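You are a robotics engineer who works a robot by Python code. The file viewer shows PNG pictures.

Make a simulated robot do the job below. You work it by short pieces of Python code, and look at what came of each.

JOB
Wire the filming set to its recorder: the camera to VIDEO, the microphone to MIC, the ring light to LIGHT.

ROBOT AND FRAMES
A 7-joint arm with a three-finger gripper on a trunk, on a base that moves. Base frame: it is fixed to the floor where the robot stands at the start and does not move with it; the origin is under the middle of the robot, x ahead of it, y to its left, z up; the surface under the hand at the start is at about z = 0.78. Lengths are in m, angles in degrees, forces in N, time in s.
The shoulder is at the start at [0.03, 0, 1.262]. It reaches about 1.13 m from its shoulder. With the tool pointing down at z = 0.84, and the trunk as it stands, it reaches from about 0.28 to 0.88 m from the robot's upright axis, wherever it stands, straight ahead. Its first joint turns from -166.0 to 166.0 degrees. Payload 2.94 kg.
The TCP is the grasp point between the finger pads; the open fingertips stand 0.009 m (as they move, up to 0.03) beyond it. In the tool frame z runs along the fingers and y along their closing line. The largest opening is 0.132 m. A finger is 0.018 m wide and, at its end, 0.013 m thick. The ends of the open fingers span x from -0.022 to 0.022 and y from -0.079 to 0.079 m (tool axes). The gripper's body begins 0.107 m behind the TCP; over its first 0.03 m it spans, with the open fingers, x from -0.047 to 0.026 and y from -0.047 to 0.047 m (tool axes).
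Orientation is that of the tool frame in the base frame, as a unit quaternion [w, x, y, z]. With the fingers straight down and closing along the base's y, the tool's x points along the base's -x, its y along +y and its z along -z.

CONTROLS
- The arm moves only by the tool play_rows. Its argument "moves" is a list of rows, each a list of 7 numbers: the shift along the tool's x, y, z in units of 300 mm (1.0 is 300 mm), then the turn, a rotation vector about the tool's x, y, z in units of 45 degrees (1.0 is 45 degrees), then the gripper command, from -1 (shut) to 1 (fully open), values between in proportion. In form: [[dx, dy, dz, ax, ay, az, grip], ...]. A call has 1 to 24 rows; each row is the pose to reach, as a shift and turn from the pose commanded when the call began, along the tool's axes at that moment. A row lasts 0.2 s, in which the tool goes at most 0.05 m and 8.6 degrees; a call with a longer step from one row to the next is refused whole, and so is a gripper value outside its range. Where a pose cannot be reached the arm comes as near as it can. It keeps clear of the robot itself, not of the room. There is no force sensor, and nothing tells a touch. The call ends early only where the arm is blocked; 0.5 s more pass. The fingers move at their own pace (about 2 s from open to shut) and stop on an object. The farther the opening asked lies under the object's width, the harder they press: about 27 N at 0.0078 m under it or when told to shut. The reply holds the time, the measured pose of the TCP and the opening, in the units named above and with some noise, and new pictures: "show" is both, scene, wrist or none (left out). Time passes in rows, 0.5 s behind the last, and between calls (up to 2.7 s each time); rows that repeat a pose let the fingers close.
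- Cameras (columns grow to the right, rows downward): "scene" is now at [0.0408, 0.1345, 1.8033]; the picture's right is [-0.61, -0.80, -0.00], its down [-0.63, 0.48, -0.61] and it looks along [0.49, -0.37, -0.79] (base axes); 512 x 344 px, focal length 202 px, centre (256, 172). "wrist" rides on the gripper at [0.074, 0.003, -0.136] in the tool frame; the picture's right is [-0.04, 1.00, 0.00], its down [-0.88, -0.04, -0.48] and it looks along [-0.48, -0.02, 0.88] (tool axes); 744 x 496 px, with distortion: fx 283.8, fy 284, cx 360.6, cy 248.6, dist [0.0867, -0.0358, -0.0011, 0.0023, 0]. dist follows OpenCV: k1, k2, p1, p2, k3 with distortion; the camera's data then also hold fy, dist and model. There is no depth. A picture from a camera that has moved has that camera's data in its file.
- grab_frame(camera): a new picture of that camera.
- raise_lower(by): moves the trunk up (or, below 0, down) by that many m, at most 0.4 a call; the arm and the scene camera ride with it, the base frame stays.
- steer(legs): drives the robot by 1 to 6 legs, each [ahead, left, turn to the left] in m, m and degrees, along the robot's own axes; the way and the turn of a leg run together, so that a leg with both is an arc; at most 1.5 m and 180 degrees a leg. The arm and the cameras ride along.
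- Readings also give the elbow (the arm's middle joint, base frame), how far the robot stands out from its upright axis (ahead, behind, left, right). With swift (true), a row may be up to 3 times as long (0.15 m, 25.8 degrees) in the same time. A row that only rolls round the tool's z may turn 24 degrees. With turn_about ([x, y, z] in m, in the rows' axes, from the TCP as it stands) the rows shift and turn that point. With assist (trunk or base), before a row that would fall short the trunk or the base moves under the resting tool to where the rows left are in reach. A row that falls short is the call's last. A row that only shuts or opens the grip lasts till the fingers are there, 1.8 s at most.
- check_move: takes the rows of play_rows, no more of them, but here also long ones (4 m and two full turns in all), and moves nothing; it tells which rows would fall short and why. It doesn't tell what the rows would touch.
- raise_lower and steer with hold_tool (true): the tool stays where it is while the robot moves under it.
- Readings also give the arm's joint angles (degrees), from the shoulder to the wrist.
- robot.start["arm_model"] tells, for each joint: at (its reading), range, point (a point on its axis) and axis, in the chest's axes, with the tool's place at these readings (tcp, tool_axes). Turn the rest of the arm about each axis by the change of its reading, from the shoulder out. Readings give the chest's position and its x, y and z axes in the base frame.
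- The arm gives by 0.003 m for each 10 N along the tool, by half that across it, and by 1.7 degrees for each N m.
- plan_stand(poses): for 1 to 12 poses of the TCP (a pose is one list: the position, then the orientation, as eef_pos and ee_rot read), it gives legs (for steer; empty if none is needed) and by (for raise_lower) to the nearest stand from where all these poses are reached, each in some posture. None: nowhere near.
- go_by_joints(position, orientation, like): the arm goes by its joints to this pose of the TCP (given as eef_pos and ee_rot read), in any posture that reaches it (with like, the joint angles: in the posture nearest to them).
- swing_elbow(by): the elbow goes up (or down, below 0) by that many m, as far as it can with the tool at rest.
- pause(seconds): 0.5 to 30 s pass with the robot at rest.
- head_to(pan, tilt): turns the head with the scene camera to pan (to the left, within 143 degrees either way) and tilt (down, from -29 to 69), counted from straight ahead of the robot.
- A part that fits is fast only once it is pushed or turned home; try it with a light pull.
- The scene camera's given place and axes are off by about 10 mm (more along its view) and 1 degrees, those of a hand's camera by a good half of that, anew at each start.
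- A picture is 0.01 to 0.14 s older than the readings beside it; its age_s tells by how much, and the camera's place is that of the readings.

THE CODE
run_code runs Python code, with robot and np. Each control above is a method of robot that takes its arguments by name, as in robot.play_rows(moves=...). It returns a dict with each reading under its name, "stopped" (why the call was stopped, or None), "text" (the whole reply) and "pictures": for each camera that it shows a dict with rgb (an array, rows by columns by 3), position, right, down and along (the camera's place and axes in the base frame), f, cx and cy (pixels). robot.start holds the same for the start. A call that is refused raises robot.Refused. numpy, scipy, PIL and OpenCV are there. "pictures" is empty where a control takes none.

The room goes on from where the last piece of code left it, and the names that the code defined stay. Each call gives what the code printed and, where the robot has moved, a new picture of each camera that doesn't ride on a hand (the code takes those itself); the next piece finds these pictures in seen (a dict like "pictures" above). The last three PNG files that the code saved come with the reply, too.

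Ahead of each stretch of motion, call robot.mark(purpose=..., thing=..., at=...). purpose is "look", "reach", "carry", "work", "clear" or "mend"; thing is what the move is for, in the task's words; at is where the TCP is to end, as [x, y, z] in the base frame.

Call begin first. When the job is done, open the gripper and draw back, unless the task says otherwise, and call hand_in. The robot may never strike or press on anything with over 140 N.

Request:
begin()

```text
The code runs in /workdir/runs/start0.
clock: 0.0
eef_pos: [0.244, -0.4624, 1.0525]
ee_rot: [-0.001, 0.0, 1.0, 0.001]
gripper_width: 0.1322
joint angles: [65.3, 12.8, 26.5, 103.5, 0.0, 37.1, -65.3]
elbow: [0.1221, -0.204, 1.628]
trunk travel left (down, up): [-0.326, 0.214]
robot x, y, heading: [-0.0001, -0.0027, -0.1]
stands out: [0.304, 0.27, 0.27, 0.551]
chest position: [0.004, -0.003, 1.2604]
chest axes: [[1.0, 0.0, -0.0021], [0.0, 1.0, 0.0026], [0.0021, -0.0026, 1.0]]
head pan, tilt: [-37.2, 52.3]
at 0 s; pictures: scene
```

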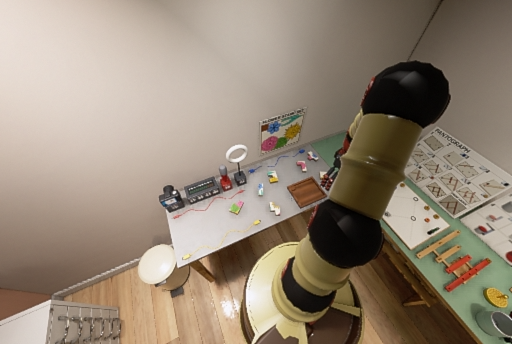

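```python
import numpy as np, cv2, json
from PIL import Image
print({k:v for k,v in robot.start.items() if k not in('pictures','text')})
r=robot.grab_frame(camera='scene'); p=r['pictures']['scene']
print({k:v for k,v in p.items() if k!='rgb'})
Image.fromarray(p['rgb']).crop((140,90,370,290)).resize((1380,1200),Image.LANCZOS).save('a.png')
r=robot.grab_frame(camera='wrist'); w=r['pictures']['wrist']
print({k:v for k,v in w.items() if k!='rgb'})
Image.fromarray(w['rgb']).resize((1488,992),Image.LANCZOS).save('b.png')
```

```text
{'stopped': None, 'clock': 0.0, 'eef_pos': [0.244, -0.4624, 1.0525], 'ee_rot': [-0.001, 0.0, 1.0, 0.001], 'gripper_width': 0.1322, 'joint angles': [65.3, 12.8, 26.5, 103.5, 0.0, 37.1, -65.3], 'elbow': [0.1221, -0.204, 1.628], 'trunk travel left (down, up)': [-0.326, 0.214], 'robot x, y, heading': [-0.0001, -0.0027, -0.1], 'stands out': [0.304, 0.27, 0.27, 0.551], 'chest position': [0.004, -0.003, 1.2604], 'chest axes': [[1.0, 0.0, -0.0021], [0.0, 1.0, 0.0026], [0.0021, -0.0026, 1.0]], 'head pan, tilt': [-37.2, 52.3], 'arm_model': {'at': [65.28, 12.81, 26.46, 103.52, 0.03, 37.1, -65.3], 'range': [[-164.0, 164.0], [-84.0, 118.0], [-26.0, 95.0], [2.0, 147.0], [-164.0, 164.0], [-115.0, 115.0], [-172.0, 172.0]], 'point': [[0.0277, 0.0028, -0.1769], [0.0273, 0.0033, 0.0011], [0.0476, -0.0412, 0.2193], [0.1199, -0.1986, 0.3667], [0.1674, -0.3015, 0.287], [0.2388, -0.4562, 0.0639], [0.239, -0.4565, -0.0061]], 'axis': [[0.0021, -0.0026, -1.0], [0.9083, 0.4182, 0.0009], [0.9083, 0.4182, 0.0009], [0.9083, 0.4182, 0.0009], [0.2546, -0.5513, -0.7945], [0.9085, 0.4179, 0.0012], [0.0032, -0.0041, -1.0]], 'slides': [False, False, False, False, False, False, False], 'tcp': [0.2397, -0.4573, -0.2041], 'tool_axes': [[-1.0, -0.0001, -0.0032], [0.0, 1.0, -0.0041], [0.0032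, -0.0041, -1.0]]}}
{'position': array([0.0408, 0.1345, 1.8033]), 'right': array([-0.6053, -0.796 , -0.0008]), 'down': array([-0.6311,  0.4805, -0.6089]), 'along': array([ 0.4851, -0.3681, -0.7932]), 'f': 201.7, 'cx': 256.0, 'cy': 172.0, 'age_s': 0.097}
{'position': array([ 0.1714, -0.4604,  1.1879]), 'right': array([0.0413, 0.9992, 0.0017]), 'down': array([ 0.8795, -0.0372,  0.4744]), 'along': array([ 0.4741, -0.0181, -0.8802]), 'f': 283.8, 'cx': 360.6, 'cy': 248.6, 'fy': 284.0, 'dist': array([ 0.0867, -0.0358, -0.0011,  0.0023,  0.    ]), 'model': 'radial', 'age_s': 0.112}
at 0 s; pictures: a.png, b.png
```

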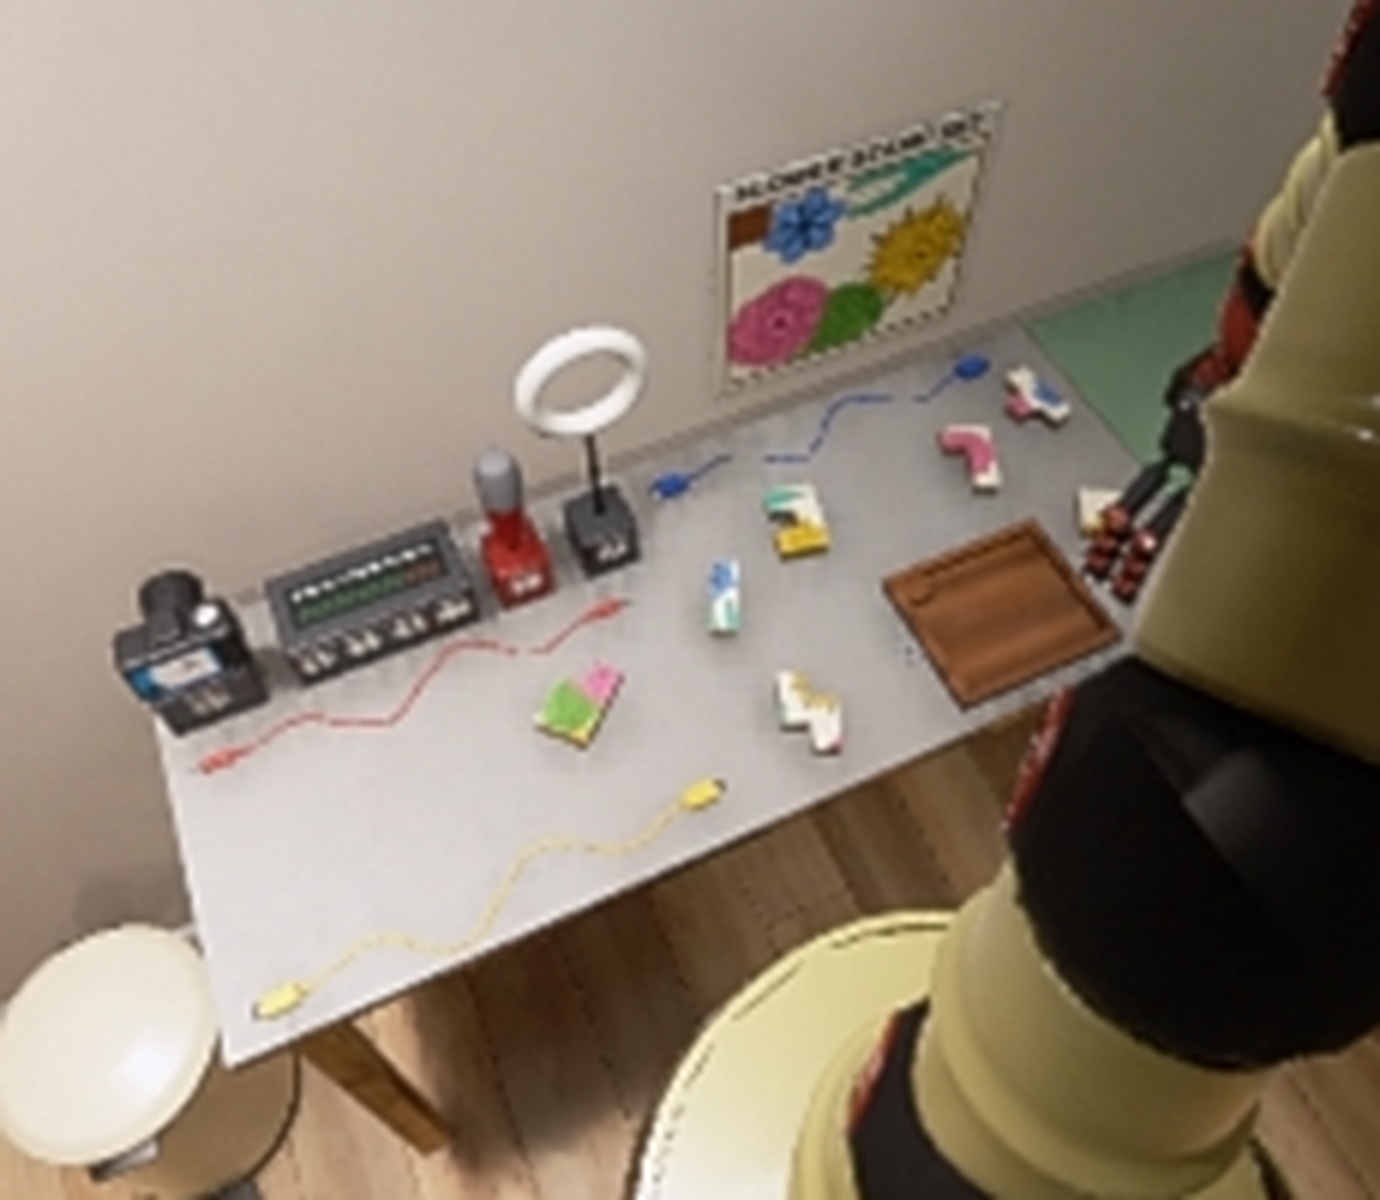

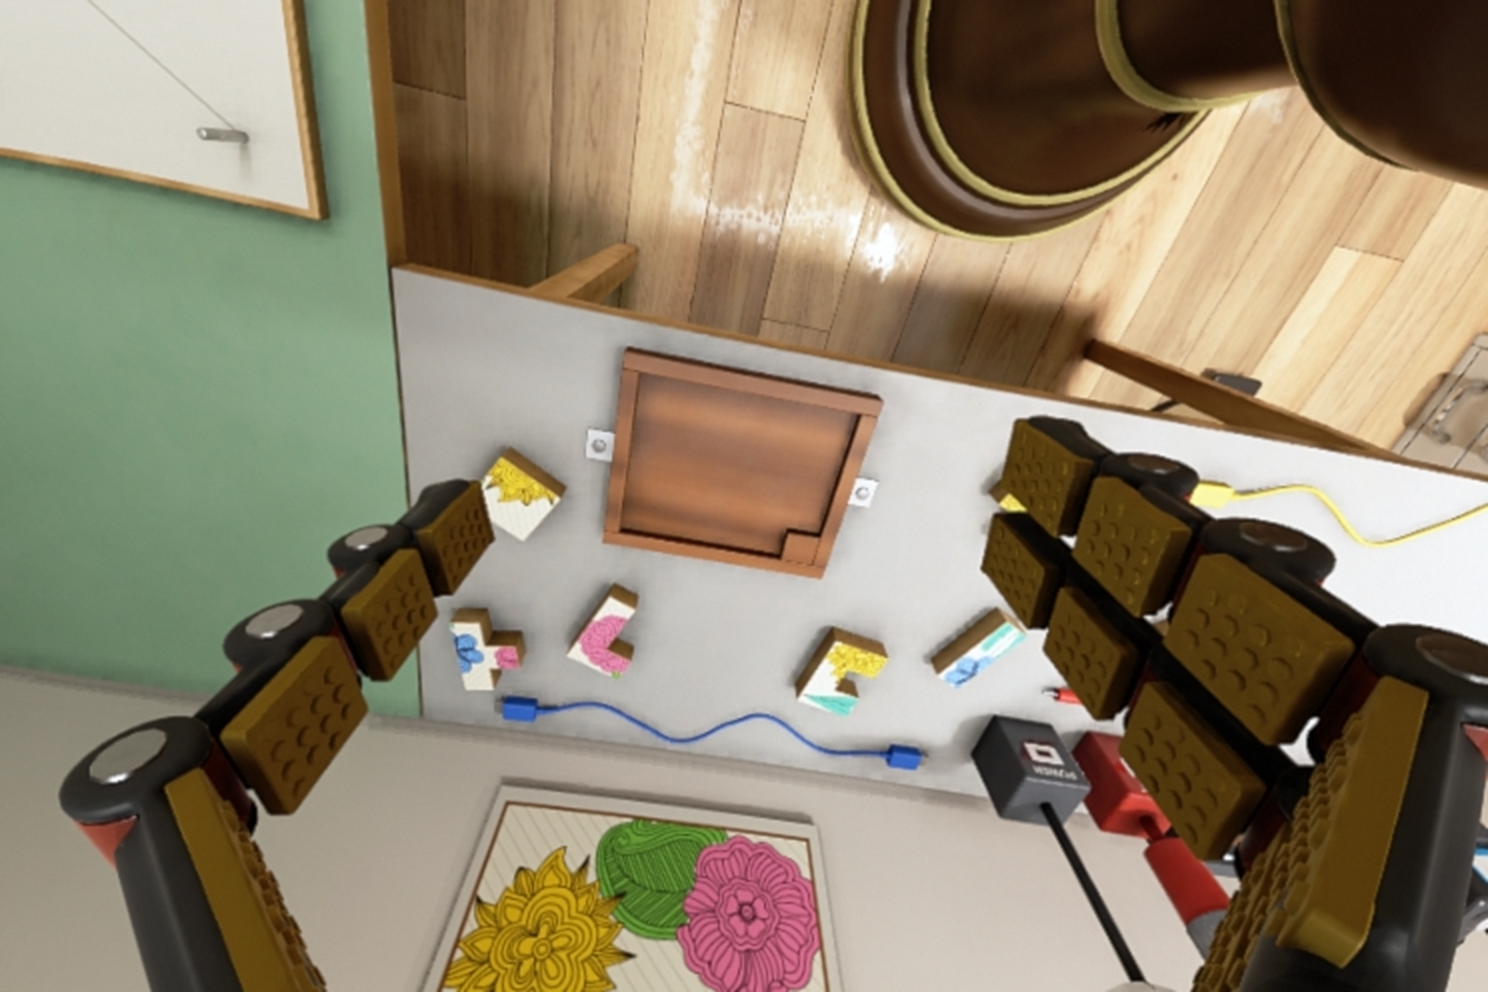

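```python
np.set_printoptions(precision=4,suppress=True,linewidth=150)
from scipy.spatial.transform import Rotation as Rot
def ray(p,u,v):
    if 'dist' in p:
        K=np.array([[p['f'],0,p['cx']],[0,p['fy'],p['cy']],[0,0,1.]])
        x,y=cv2.undistortPointsIter(np.array([[[u,v]]],float),K,np.array(p['dist'],float),None,None,(3,50,1e-9))[0,0]
    else:
        x=(u-p['cx'])/p['f']; y=(v-p['cy'])/p['f']
    d=x*np.array(p['right'])+y*np.array(p['down'])+np.array(p['along'])
    return np.array(p['position'],float),d/np.linalg.norm(d)
def onz(p,u,v,z=0.78):
    o,d=ray(p,u,v); return o+d*(z-o[2])/d[2]
def proj(p,X):
    X=np.atleast_2d(np.array(X,float))-np.array(p['position'])
    c=np.stack([X@p['right'],X@p['down'],X@p['along']],1)
    K=np.array([[p['f'],0,p['cx']],[0,p.get('fy',p['f']),p['cy']],[0,0,1.]])
    return cv2.projectPoints(c,np.zeros(3),np.zeros(3),K,np.array(p.get('dist',np.zeros(5)),float))[0][:,0]
def tri(obs):
    A=np.zeros((3,3));b=np.zeros(3);rs=[]
    for p,u,v in obs:
        o,d=ray(p,u,v);M=np.eye(3)-np.outer(d,d);A+=M;b+=M@o;rs.append((o,M))
    X=np.linalg.solve(A,b);return X,[round(float(np.linalg.norm(M@(X-o))),4) for o,M in rs]
S0=p;W0=w
def s0(x,y): return (140+x/6-0.5,90+y/6-0.5)
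for n,(x,y) in dict(tab_fl=(228,1062),tab_bl=(152,690),tab_br=(1018,318),tab_f=(960,740),redL=(218,762),redR=(603,609),yelL=(280,1000),yelR=(702,794),bluL=(670,486),bluR=(970,367),cam_l=(182,735),cam_r=(268,699),rec_l=(305,686),rec_r=(482,618),mic_l=(505,609),mic_r=(553,590),li_l=(590,577),li_r=(638,560),green=(578,705)).items():
    print(n,onz(S0,*s0(x,y)))
for n,(a,b) in dict(bluL=((670,486),(903,757)),bluR=((970,367),(519,709)),tab_br=((1018,318),(421,716)),yelR=((702,794),(1212,494))).items():
    print(n,tri([(S0,*s0(*a)),(W0,b[0]/2,b[1]/2)]),onz(W0,b[0]/2,b[1]/2))
print(onz(W0,392/2,266/2),onz(W0,1486/2,478/2))
```

```text
tab_fl [0.4442 0.2928 0.78  ]
tab_bl [0.7954 0.2139 0.78  ]
tab_br [ 0.6479 -0.8072  0.78  ]
tab_f [ 0.294  -0.3595  0.78  ]
redL [0.688  0.1944 0.78  ]
redR [ 0.6107 -0.178   0.78  ]
yelL [0.4624 0.2401 0.78  ]
yelR [ 0.3961 -0.1381  0.78  ]
bluL [ 0.6951 -0.323   0.78  ]
bluR [ 0.6252 -0.7038  0.78  ]
cam_l [0.7336 0.2098 0.78  ]
cam_r [0.7199 0.1304 0.78  ]
rec_l [0.7113 0.0964 0.78  ]
rec_r [ 0.6746 -0.0768  0.78  ]
mic_l [ 0.6697 -0.1004  0.78  ]
mic_r [ 0.6597 -0.1507  0.78  ]
li_l [ 0.6502 -0.1891  0.78  ]
li_r [ 0.6377 -0.2399  0.78  ]
green [ 0.5373 -0.0991  0.78  ]
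bluL (array([ 0.6704, -0.3055,  0.8133]), [0.0034, 0.0034]) [ 0.7095 -0.2909  0.78  ]
bluR (array([ 0.6073, -0.677 ,  0.8016]), [0.0076, 0.0076]) [ 0.6228 -0.6809  0.78  ]
tab_br (array([ 0.6447, -0.7978,  0.7735]), [0.0116, 0.0116]) [ 0.626  -0.7784  0.78  ]
yelR (array([ 0.3806, -0.1265,  0.8231]), [0.0005, 0.0005]) [ 0.4048 -0.087   0.78  ]
[ 0.2112 -0.6767  0.78  ] [0.4    0.1151 0.78  ]
at 0 s; pictures: none, as the robot has not moved
```

```python
import time,pickle
PSI=np.radians(-13.0)
U=np.array([np.cos(PSI),np.sin(PSI),0]);V=np.array([-np.sin(PSI),np.cos(PSI),0]);Z=np.array([0,0,1.])
def q2R(q): return Rot.from_quat([q[1],q[2],q[3],q[0]]).as_matrix()
def R2q(R):
    x,y,z,w_=Rot.from_matrix(R).as_quat();return [w_,x,y,z]
R0=np.diag([-1.,1,-1])
def Rt(yaw,tilt=0,roll=0):
    # yaw: heading (deg, base) that the tool's -x points to; tilt: fingers swing toward the heading
    return Rot.from_euler('z',yaw,degrees=True).as_matrix()@Rot.from_euler('x',roll,degrees=True).as_matrix()@Rot.from_euler('y',-tilt,degrees=True).as_matrix()@R0
rs=[robot.grab_frame(camera='wrist') for i in range(8)]
print(rs[0].keys())
print(np.array([r['eef_pos']+r['ee_rot'] for r in rs if 'eef_pos' in r]))
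print(np.array([r['pictures']['wrist']['position'] for r in rs]))
print(rs[0]['text'])
ims=np.array([r['pictures']['wrist']['rgb'] for r in rs],float)
print(ims.std(0).mean())
m=ims.mean(0).astype(np.uint8)
Image.fromarray(m).crop((420,320,620,440)).rotate(180).resize((1400,840),Image.LANCZOS).save('a.png')
Image.fromarray(m).crop((220,320,320,380)).rotate(180).resize((1000,600),Image.LANCZOS).save('b.png')
ss=np.array([robot.grab_frame(camera='scene')['pictures']['scene']['rgb'] for i in range(8)],float).mean(0).astype(np.uint8)
Image.fromarray(ss).crop((150,135,270,230)).resize((1440,1140),Image.BICUBIC).save('c.png')
```

```text
dict_keys(['stopped', 'text', 'taken', 'pictures'])
[]
[[ 0.1714 -0.4604  1.1879]
 [ 0.1714 -0.4604  1.1879]
 [ 0.1714 -0.4604  1.1879]
 [ 0.1714 -0.4604  1.1879]
 [ 0.1714 -0.4604  1.1879]
 [ 0.1714 -0.4604  1.1879]
 [ 0.1714 -0.4604  1.1879]
 [ 0.1714 -0.4604  1.1879]]
taken
4.600963565021373
at 0 s; pictures: a.png, b.png, c.png
```

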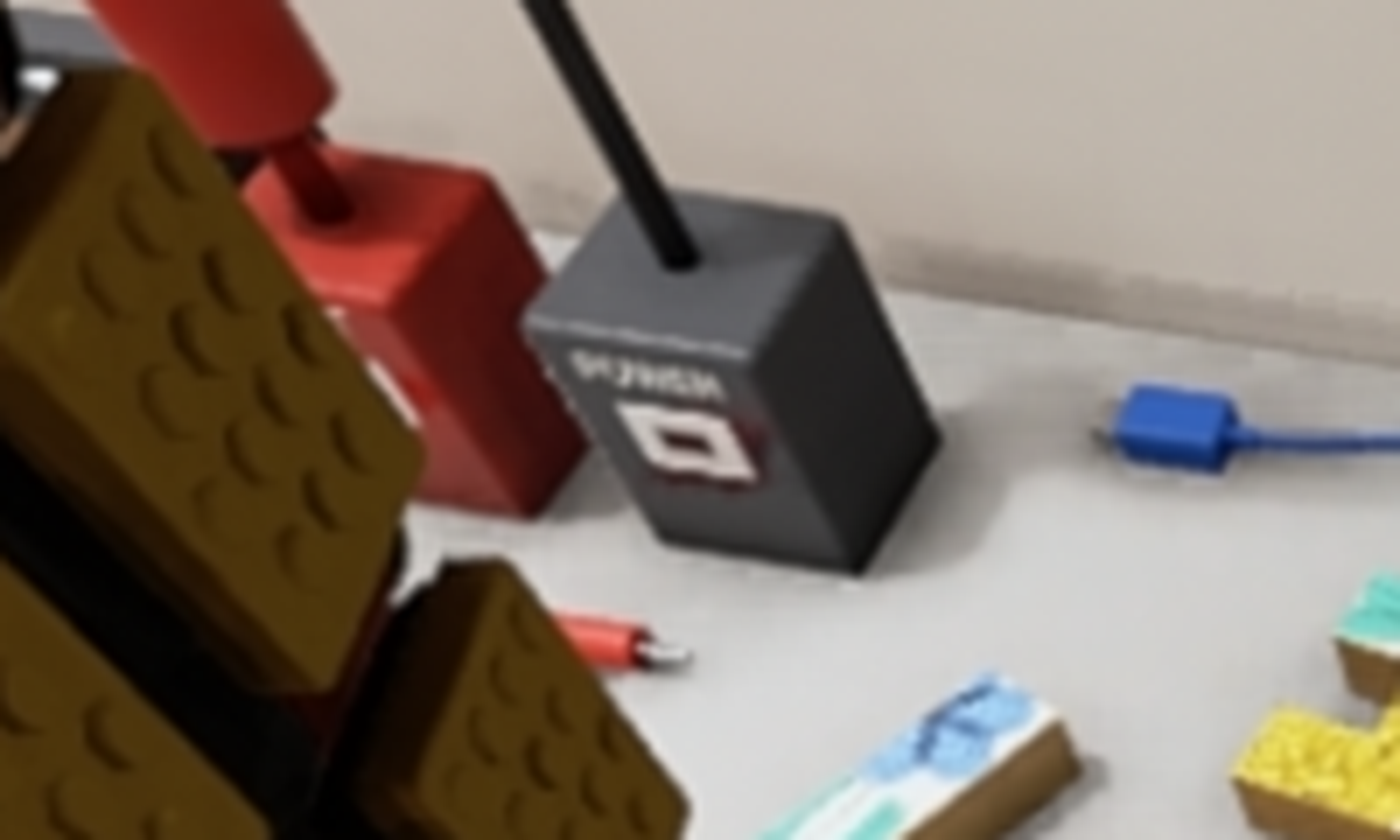

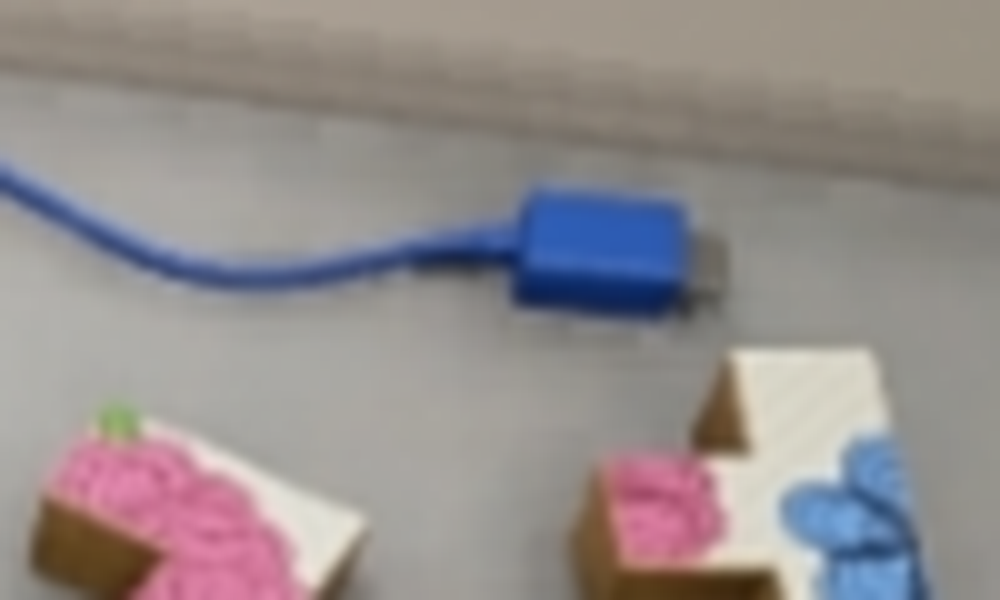

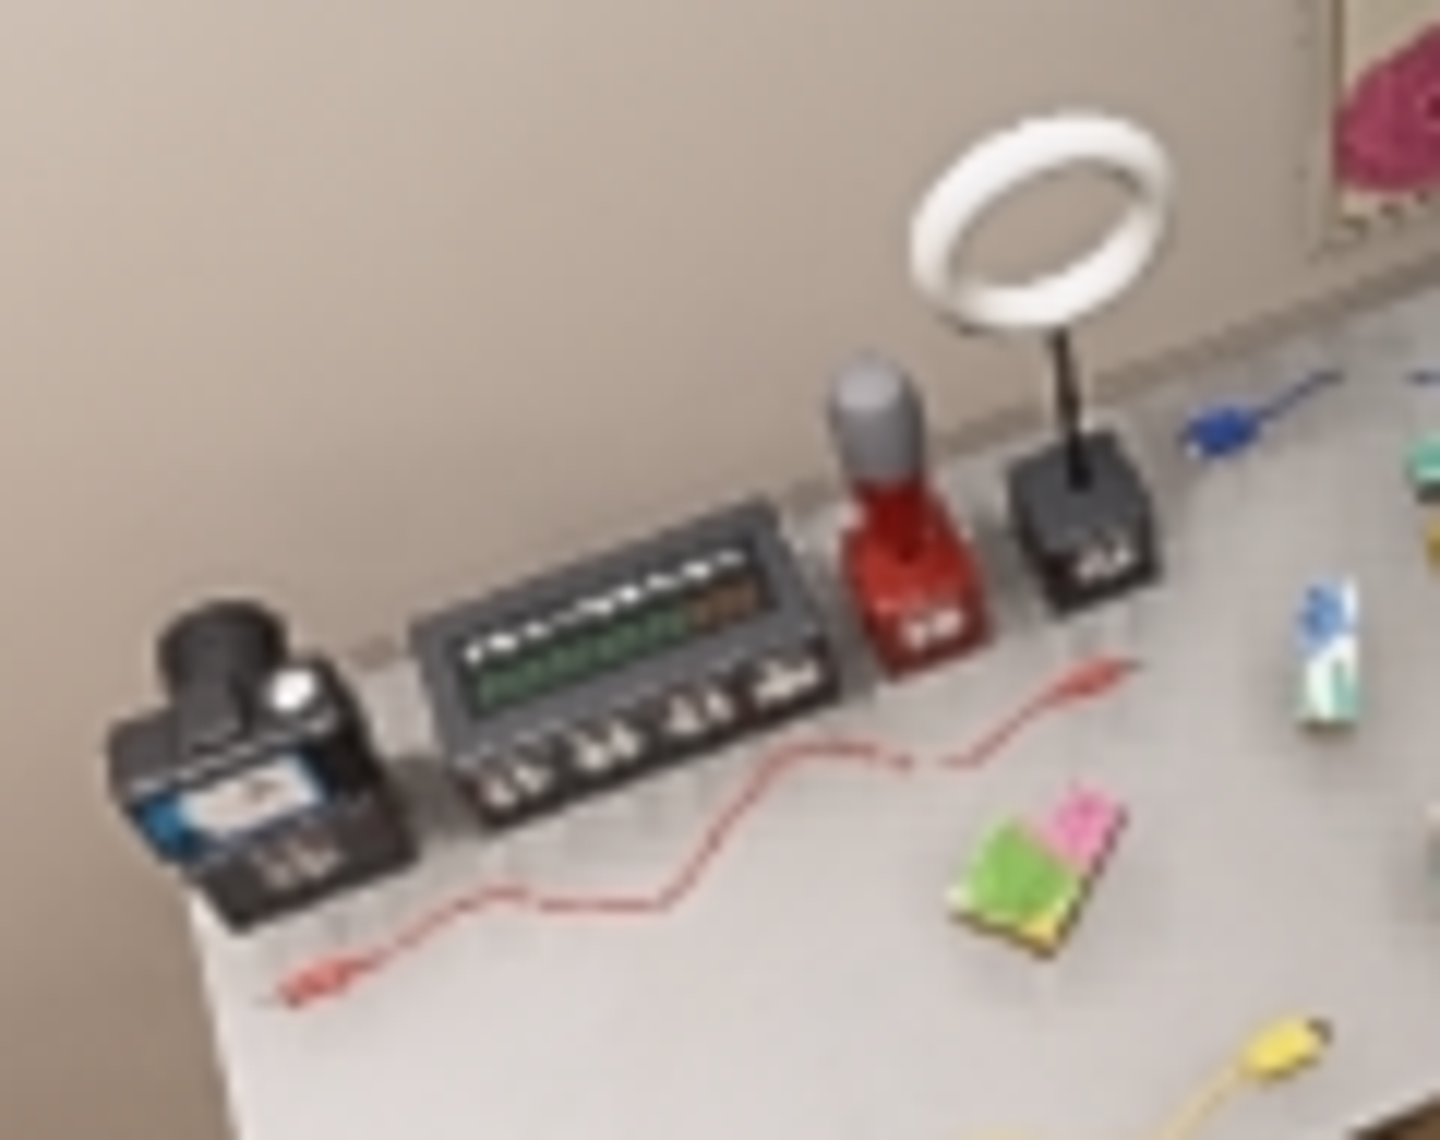

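```python
from scipy.spatial.transform import Slerp
from scipy.interpolate import PchipInterpolator
GW=0.132
def g2c(wd): return float(np.clip(2*wd/GW-1,-1,1))
st=dict(p=np.array(robot.start['eef_pos']),R=q2R(robot.start['ee_rot']),g=GW,last=robot.start)
st['R']=R0.copy()
VIEWS={}
def plan(wps,vmax=0.044,wmax=7.8,rnd=0.03,ease=2.0,p0=None,Rs=None,g0=None):
    # wps: list of (pos,R,opening); returns poses, one a row, corners rounded
    P=[st['p'] if p0 is None else p0]+[np.array(a[0],float) for a in wps];Rr=[st['R'] if Rs is None else Rs]+[a[1] for a in wps];G=[st['g'] if g0 is None else g0]+[a[2] for a in wps]
    rot=Rot.from_matrix(np.array(Rr))
    L=[max(np.linalg.norm(P[i+1]-P[i])/vmax,np.degrees((rot[i].inv()*rot[i+1]).magnitude())/wmax,1e-3) for i in range(len(P)-1)]
    s=np.r_[0,np.cumsum(L)];N=600;t=np.linspace(0,s[-1],N)
    pp=np.stack([np.interp(t,s,np.array(P)[:,k]) for k in range(3)],1);qq=Slerp(s,rot)(t).as_quat()
    for i in range(1,N):
        if qq[i]@qq[i-1]<0: qq[i]*=-1
    gg=np.interp(t,s,G)
    h=int(min(rnd/vmax,min(L[0],L[-1])*0.9)/(s[-1]/N)) if len(L)>1 else 0
    if h>1:
        def sm(a):
            e=np.r_[2*a[0]-a[h:0:-1],a,2*a[-1]-a[-2:-h-2:-1]];k=np.ones(2*h+1)/(2*h+1)
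            return np.stack([np.convolve(e[:,j],k,'valid') for j in range(a.shape[1])],1)
        pp=sm(pp);qq=sm(qq)
    n=int(np.ceil(s[-1]+ease));n=max(n,2)
    ta=min(ease,n/2);tt=np.arange(1,n+1.)
    f=np.where(tt<ta,tt**2/(2*ta),np.where(tt>n-ta,(n-ta)-(n-tt)**2/(2*ta),tt-ta/2))/(n-ta) if ta>0 else tt/n
    x=f*(N-1);ix=np.arange(N)
    out=[]
    for xi in x:
        q=np.array([np.interp(xi,ix,qq[:,k]) for k in range(4)])
        out.append((np.array([np.interp(xi,ix,pp[:,k]) for k in range(3)]),Rot.from_quat(q).as_matrix(),float(np.interp(xi,ix,gg))))
    out[-1]=(P[-1],Rr[-1],G[-1])
    return out
def rows(poses):
    return [[*map(float,st['R'].T@(p_-st['p'])/0.3),*map(float,Rot.from_matrix(st['R'].T@R_).as_rotvec(degrees=True)/45),g2c(g_)] for p_,R_,g_ in poses]
def brief(r):
    e=np.array(r['eef_pos'])-st['p'];a=Rot.from_matrix(q2R(r['ee_rot'])@st['R'].T).as_rotvec(degrees=True)
    print('t',r['clock'],'stop',r['stopped'],'pos',r['eef_pos'],'err mm',(e*1000).round(1),'deg',a.round(2),'w',r['gripper_width'],'J',r['joint angles'],'chest',r['chest position'])
def play(poses,**k):
    for i in range(0,len(poses),24):
        c=poses[i:i+24]
        r=robot.play_rows(moves=rows(c),show='none',**k);st['last']=r
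        st['p'],st['R'],st['g']=c[-1];brief(r)
        if r['stopped']:
            print(r['text']);break
    return r
def check(poses):
    k=max(1,int(np.ceil(len(poses)/23)));print(len(poses),robot.check_move(moves=rows(poses[::-1][::k][::-1]))['text'])
def snap(name,n=6):
    ps=[robot.grab_frame(camera='wrist')['pictures']['wrist'] for i in range(n)]
    v=dict(ps[-1]);v['rgb']=np.mean([a['rgb'] for a in ps],0).round().astype(np.uint8)
    v['cp']=st['p'].copy();v['cR']=st['R'].copy();v['mp']=np.array(st['last']['eef_pos']);v['mR']=q2R(st['last']['ee_rot']);v['w']=st['last']['gripper_width']
    v['allpos']=np.array([a['position'] for a in ps])
    VIEWS[name]=v;pickle.dump(VIEWS,open('views.pkl','wb'));return v
from PIL import ImageDraw
def show(v,fn,box=None,sc=2,marks=None,gamma=1.0,grid=None):
    # shown turned by 180 deg; ticks give the true pixel coordinates
    a=v['rgb'];H,W_=a.shape[:2]
    if gamma!=1: a=(255*(a/255.)**gamma).astype(np.uint8)
    x0,y0,x1,y1=[int(b) for b in (box or (0,0,W_,H))]
    im=Image.fromarray(a).crop((x0,y0,x1,y1)).resize(((x1-x0)*sc,(y1-y0)*sc),Image.BICUBIC).rotate(180)
    d=ImageDraw.Draw(im);f=lambda u,w_:((x1-u-0.5)*sc,(y1-w_-0.5)*sc)
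    g=grid or (50 if sc<=3 else 20 if sc<=6 else 10)
    for u in range((x0//g+1)*g,x1,g):
        X=f(u,0)[0];d.line([X,0,X,10],fill=(255,0,255));d.text((X+2,10),str(u),fill=(255,0,255))
    for w_ in range((y0//g+1)*g,y1,g):
        Y=f(0,w_)[1];d.line([0,Y,10,Y],fill=(255,0,255));d.text((12,Y-5),str(w_),fill=(255,0,255))
    for m in (marks if marks is not None else []):
        X,Y=f(*m);d.line([X-5,Y,X+5,Y],fill=(0,255,0));d.line([X,Y-5,X,Y+5],fill=(0,255,0))
    im.save(fn);print(fn,'box',(x0,y0,x1,y1),'sc',sc)
    return lambda X,Y:(x1-0.5-X/sc,y1-0.5-Y/sc)
snap('v0')
ps=plan([((0.47,-0.165,0.99),Rt(-13,18),GW)])
check(ps)
robot.mark(purpose='reach',thing='red microphone lead',at=[0.47,-0.165,0.99])
play(ps)
v=snap('v1');print(v['allpos']);show(v,'a.png')
```

```text
11 every row is in reach
t 3.4 stop None pos [0.4697, -0.1634, 0.9912] err mm [-0.3  1.6  1.2] deg [-0.23  0.07 -0.18] w 0.1322 J [22.1, 1.6, 42.6, 114.2, 36.2, 4.5, -44.8] chest [0.0038, 0.0001, 1.2612]
[[ 0.36   -0.1359  1.0979]
 [ 0.36   -0.1359  1.0979]
 [ 0.36   -0.1359  1.0979]
 [ 0.36   -0.1359  1.0979]
 [ 0.36   -0.1359  1.0979]
 [ 0.36   -0.1359  1.0979]]
a.png box (0, 0, 744, 496) sc 2
at 3 s; pictures: scene, a.png
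```

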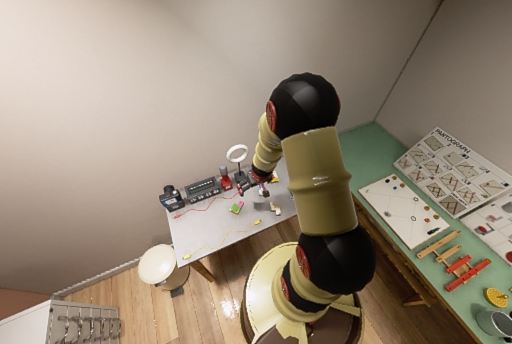

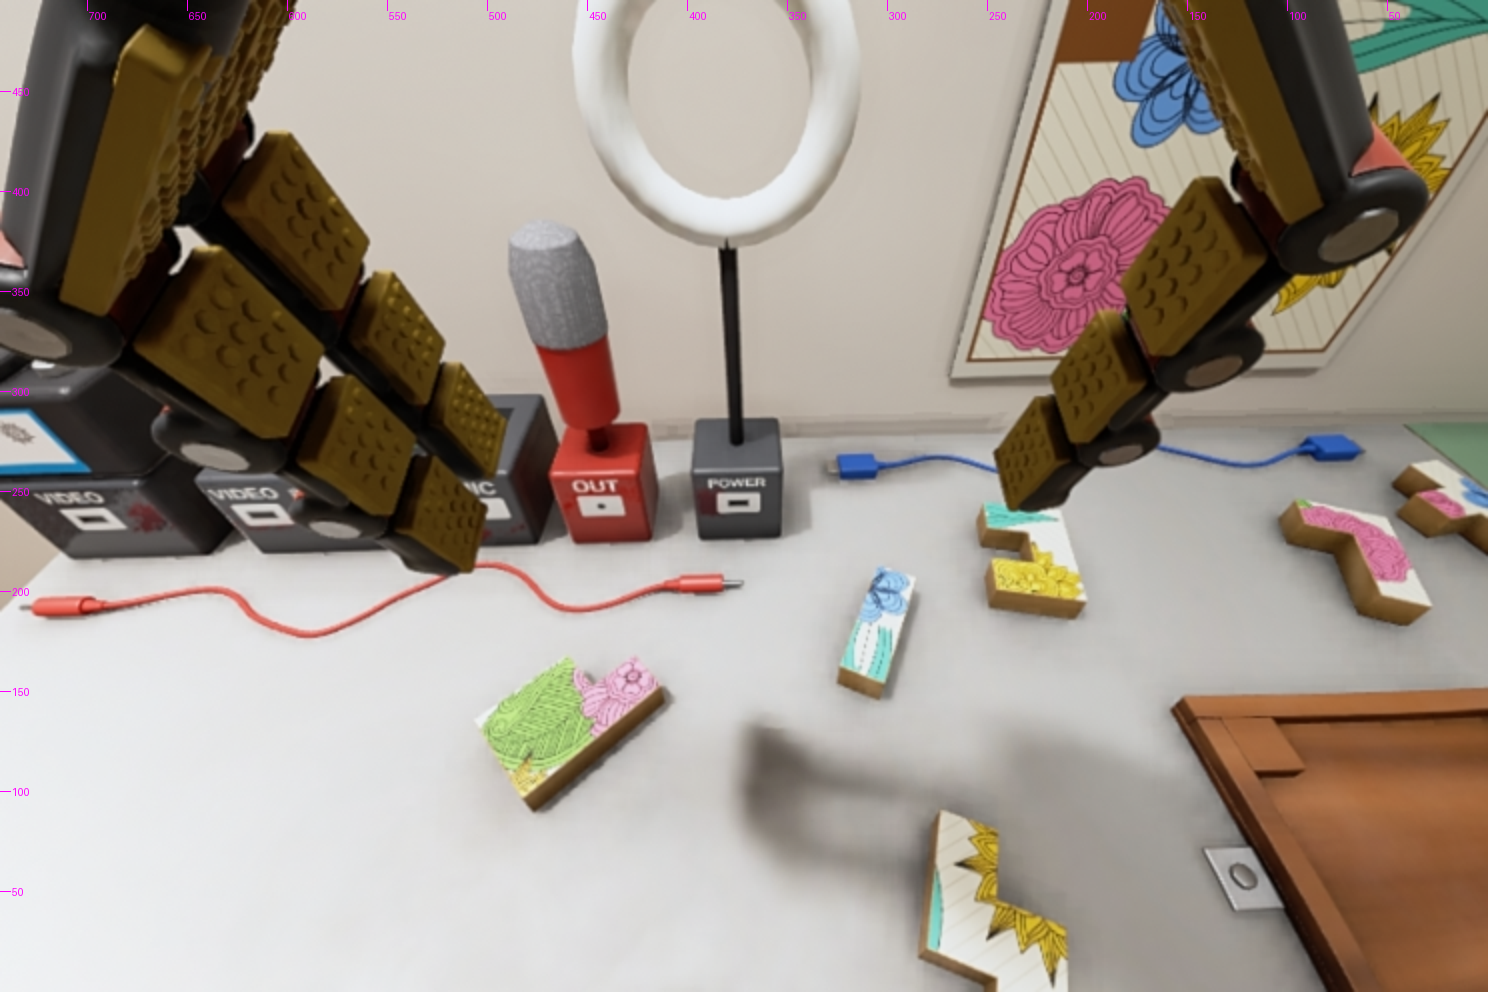

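```python
ps=plan([((0.605,0.03,0.925),Rt(-13,27),GW)])
check(ps)
robot.mark(purpose='reach',thing='red microphone lead',at=[0.605,0.03,0.925])
play(ps)
v=snap('v2',10);show(v,'a.png');show(v,'b.png',(240,140,480,260),6)
```

```text
8 every row is in reach
t 6.1 stop None pos [0.6033, 0.0306, 0.9262] err mm [-1.7  0.6  1.2] deg [-0.04  0.25 -0.  ] w 0.1322 J [-7.0, 17.9, 42.4, 101.1, 51.8, -11.2, -33.5] chest [0.0062, 0.0014, 1.2578]
a.png box (0, 0, 744, 496) sc 2
b.png box (240, 140, 480, 260) sc 6
at 6 s; pictures: scene, a.png, b.png
```

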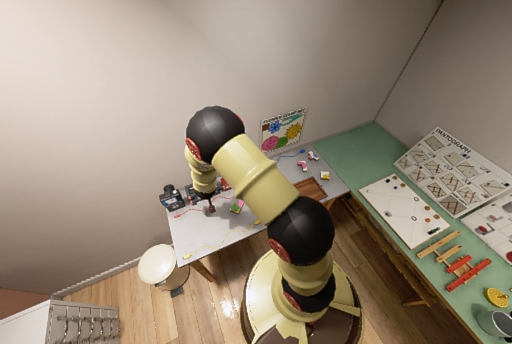

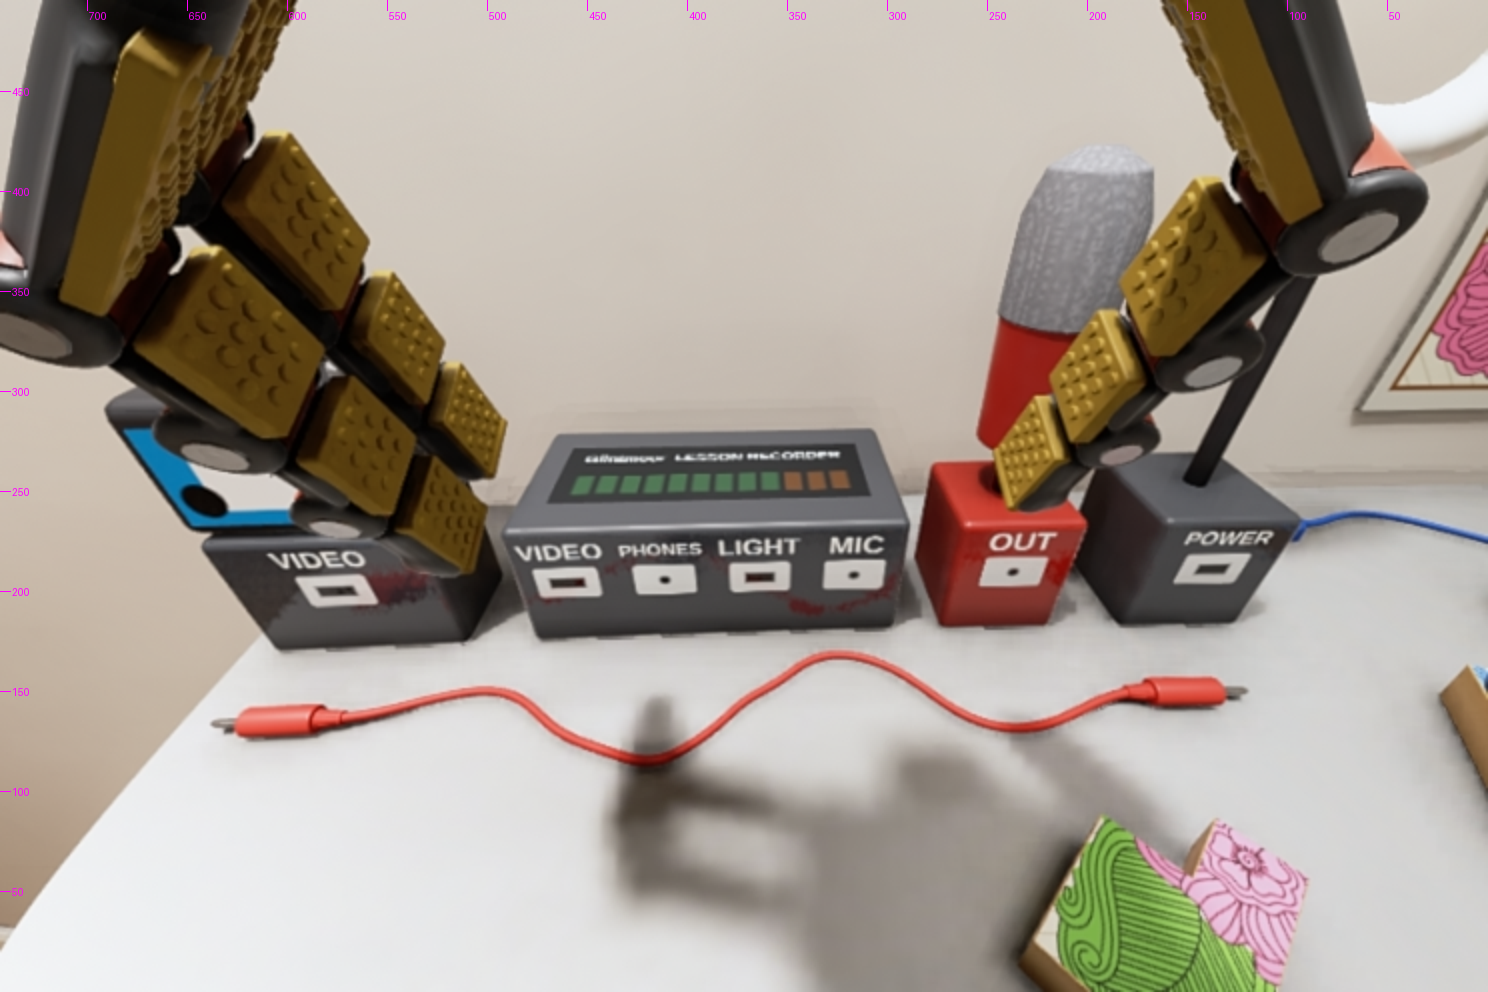

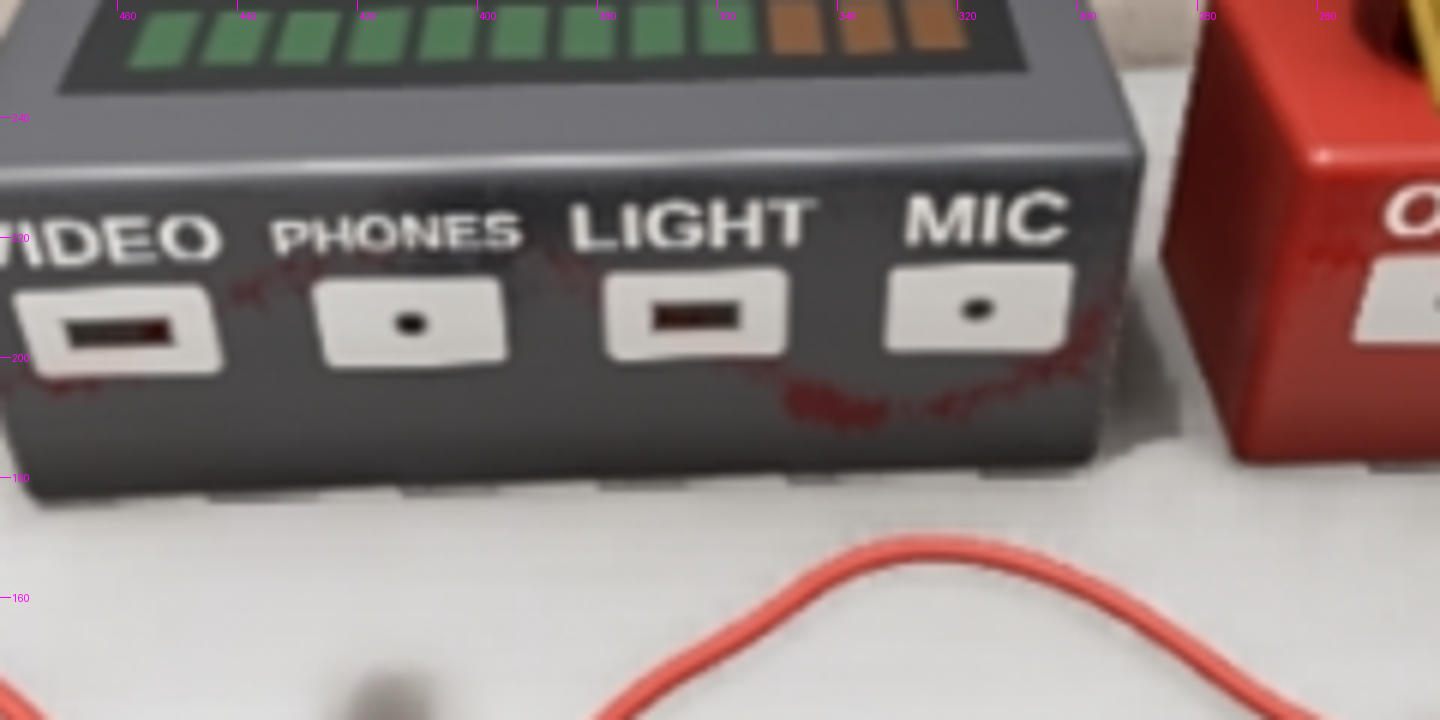

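```python
def plate(v,u0,v0,rad=30,S=8,dbg=None):
    a=v['rgb'].astype(np.float32);H,W_=a.shape[:2]
    x0,y0=max(0,int(u0-rad)),max(0,int(v0-rad));c=a[y0:int(v0+rad),x0:int(u0+rad)]
    g=cv2.resize(c[...,1:].mean(2),None,fx=S,fy=S,interpolation=cv2.INTER_CUBIC)
    cu,cv_=int((u0-x0+0.5)*S),int((v0-y0+0.5)*S);k=int(rad*S*0.4)
    loc=g[max(0,cv_-k):cv_+k,max(0,cu-k):cu+k];hi=np.percentile(loc,90);lo=np.percentile(g,20)
    m=(g>(hi+lo)/2).astype(np.uint8)
    cs,hi_=cv2.findContours(m,cv2.RETR_CCOMP,cv2.CHAIN_APPROX_NONE)
    best=[i for i,cc in enumerate(cs) if hi_[0][i][3]<0 and cv2.pointPolygonTest(cc,(cu,cv_),False)>0]
    i=best[0];cc=cs[i][:,0].astype(float)
    hull=cv2.convexHull(cs[i]);eps=1
    while True:
        q=cv2.approxPolyDP(hull,eps,True)
        if len(q)<=4:break
        eps*=1.2
    q=q[:,0].astype(float);ls=[]
    for j in range(4):
        A,B=q[j],q[(j+1)%4];d=(B-A);Ln=np.linalg.norm(d);d/=Ln;n=np.array([-d[1],d[0]])
        t=(cc-A)@d/Ln;e=(cc-A)@n;pts=cc[(t>0.15)&(t<0.85)&(abs(e)<2*S)]
        vx,vy,px,py=cv2.fitLine(pts.astype(np.float32),cv2.DIST_HUBER,0,0.01,0.01)[:,0];ls.append(np.cross([px,py,1],[px+vx,py+vy,1]))
    C=np.array([np.cross(ls[j-1],ls[j]) for j in range(4)]);C=C[:,:2]/C[:,2:]
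    f=lambda P_:(P_+0.5)/S-0.5+[x0,y0]
    C=f(C);cen=C.mean(0);ang=np.arctan2(C[:,1]-cen[1],C[:,0]-cen[0]);C=C[np.argsort(ang)]
    h=lambda P_:np.r_[P_,1];X=np.cross(np.cross(h(C[0]),h(C[2])),np.cross(h(C[1]),h(C[3])))
    holes=[cs[j] for j in range(len(cs)) if hi_[0][j][3]==i];hc=None
    if holes:
        hh=max(holes,key=cv2.contourArea);M=cv2.moments(hh);hc=f(np.array([M['m10']/M['m00'],M['m01']/M['m00']]))
    return dict(C=C,c=X[:2]/X[2],h=hc,hole=f(hh[:,0].astype(float)) if holes else None)
def d2(X,Y): return (743.5-X/2,495.5-Y/2)
PL={}
for vn,lst in dict(v1=dict(CAM=(95,519),VID=(263,514),OUT=(601,506),POW=(738,503)),v2=dict(CAM=(337,591),VID=(567,582),PHO=(665,580),LIG=(759,577),MIC=(853,575),OUT=(1012,572),POW=(1211,569))).items():
    for k,(X,Y) in lst.items():
        try:
            PL[vn,k]=plate(VIEWS[vn],*d2(X,Y));print(vn,k,PL[vn,k]['c'],PL[vn,k]['h'],PL[vn,k]['C'].ravel())
        except Exception as e: print(vn,k,e)
PL['v0','POW']=plate(VIEWS['v0'],521,376,20);print(PL['v0','POW']['c'],PL['v0','POW']['h'],PL['v0','POW']['C'].ravel())
def tf(X): X=np.array(X);return np.array([X@U,X@V,X[2]])
def bf(a): return a[0]*U+a[1]*V+a[2]*Z
for k in ['CAM','VID','OUT','POW']:
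    X,e=tri([(VIEWS[vn],*PL[vn,k]['c']) for vn in ('v1','v2')]);print(k,X,tf(X),e)
X,e=tri([(VIEWS[vn],*PL[vn,'POW']['c']) for vn in ('v0','v1','v2')]);print(X,e)
for vn in VIEWS:
    v=VIEWS[vn];Rc=np.array([v['right'],v['down'],v['along']]).T
    print(vn,v['mR'].T@(v['position']-v['mp']),Rot.from_matrix(v['mR'].T@Rc).as_rotvec(degrees=True),v['cR'].T@(v['position']-v['cp']),Rot.from_matrix(v['cR'].T@Rc).as_rotvec(degrees=True))
show(VIEWS['v2'],'a.png',(550,110,650,160),12);show(VIEWS['v2'],'b.png',(100,125,200,175),12);show(VIEWS['v1'],'c.png',(280,190,440,290),8)
```

```text
v1 CAM [696.7059 235.7672] [697.3032 235.7906] [678.3405 230.7117 702.4114 230.1602 714.2346 240.5923 690.5971 241.7703]
v1 VID [611.62  238.011] [612.0737 237.9215] [595.6058 233.287  619.2396 232.3096 630.0833 243.4574 603.683  243.9498]
v1 OUT [442.6151 242.493 ] [442.783  242.3151] [430.5511 237.8476 452.2891 237.3426 455.2917 247.3743 432.9691 247.6284]
v1 POW [373.7901 244.2412] [374.2722 243.9023] [363.4375 239.8141 384.5782 239.0436 384.8845 248.9855 363.4375 249.229 ]
v2 CAM [574.7512 200.1556] [574.9352 199.8331] [554.0063 193.8168 587.118  191.8165 596.4691 206.7916 562.1862 208.6283]
v2 VID [460.3578 204.1607] [459.5685 203.9247] [441.9645 197.2834 473.0491 197.0884 477.7973 210.6814 445.4009 212.4955]
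v2 PHO [410.5894 205.5762] [410.9731 205.4819] [394.9117 198.81   424.9611 198.1064 427.9358 213.0625 396.1859 213.0625]
v2 LIG [363.2833 207.0856] [363.5227 206.7624] [348.5778 200.9183 378.4764 199.1827 378.9309 213.648  348.0166 215.0268]
v2 MIC [316.7386 208.1886] [316.5224 207.9022] [302.4683 201.0625 332.0496 201.0625 331.2004 215.4103 300.3463 215.818 ]
v2 OUT [236.8773 209.6056] [236.9153 209.4212] [224.2694 202.459  254.5867 202.2281 250.0325 217.0625 218.9774 217.0625]
v2 POW [138.3803 211.0045] [137.3951 210.8288] [126.968  203.5877 157.078  204.044  149.4469 218.1966 116.8466 219.0206]
[521.3422 376.4126] [521.4404 376.3018] [511.3768 370.8758 526.3724 373.0652 532.4146 382.5645 516.1832 379.8459]
CAM [0.7188 0.1993 0.8317] [0.6555 0.3559 0.8317] [0.0021, 0.0021]
VID [0.6965 0.1027 0.83  ] [0.6556 0.2568 0.83  ] [0.0021, 0.0021]
OUT [ 0.6462 -0.0996  0.8298] [0.6521 0.0483 0.8298] [0.0023, 0.0023]
POW [ 0.6266 -0.1882  0.8276] [ 0.6528 -0.0424  0.8276] [0.0024, 0.0024]
[ 0.6296 -0.1897  0.8291] [0.0068, 0.0013, 0.0058]
v0 [ 0.0729  0.0023 -0.1353] [-21.945  -22.8899  90.2818] [ 0.0726  0.002  -0.1354] [-21.9413 -22.7129  90.3263]
v1 [ 0.0746  0.0013 -0.1364] [-21.9025 -22.7015  90.2763] [ 0.0748  0.0036 -0.1378] [-21.657  -22.9343  90.3007]
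v2 [ 0.0731  0.0018 -0.135 ] [-21.9664 -22.7193  90.2606] [ 0.0736  0.0022 -0.1372] [-21.7231 -22.5958  90.2317]
a.png box (550, 110, 650, 160) sc 12
b.png box (100, 125, 200, 175) sc 12
c.png box (280, 190, 440, 290) sc 8
at 6 s; pictures: a.png, b.png, c.png
```

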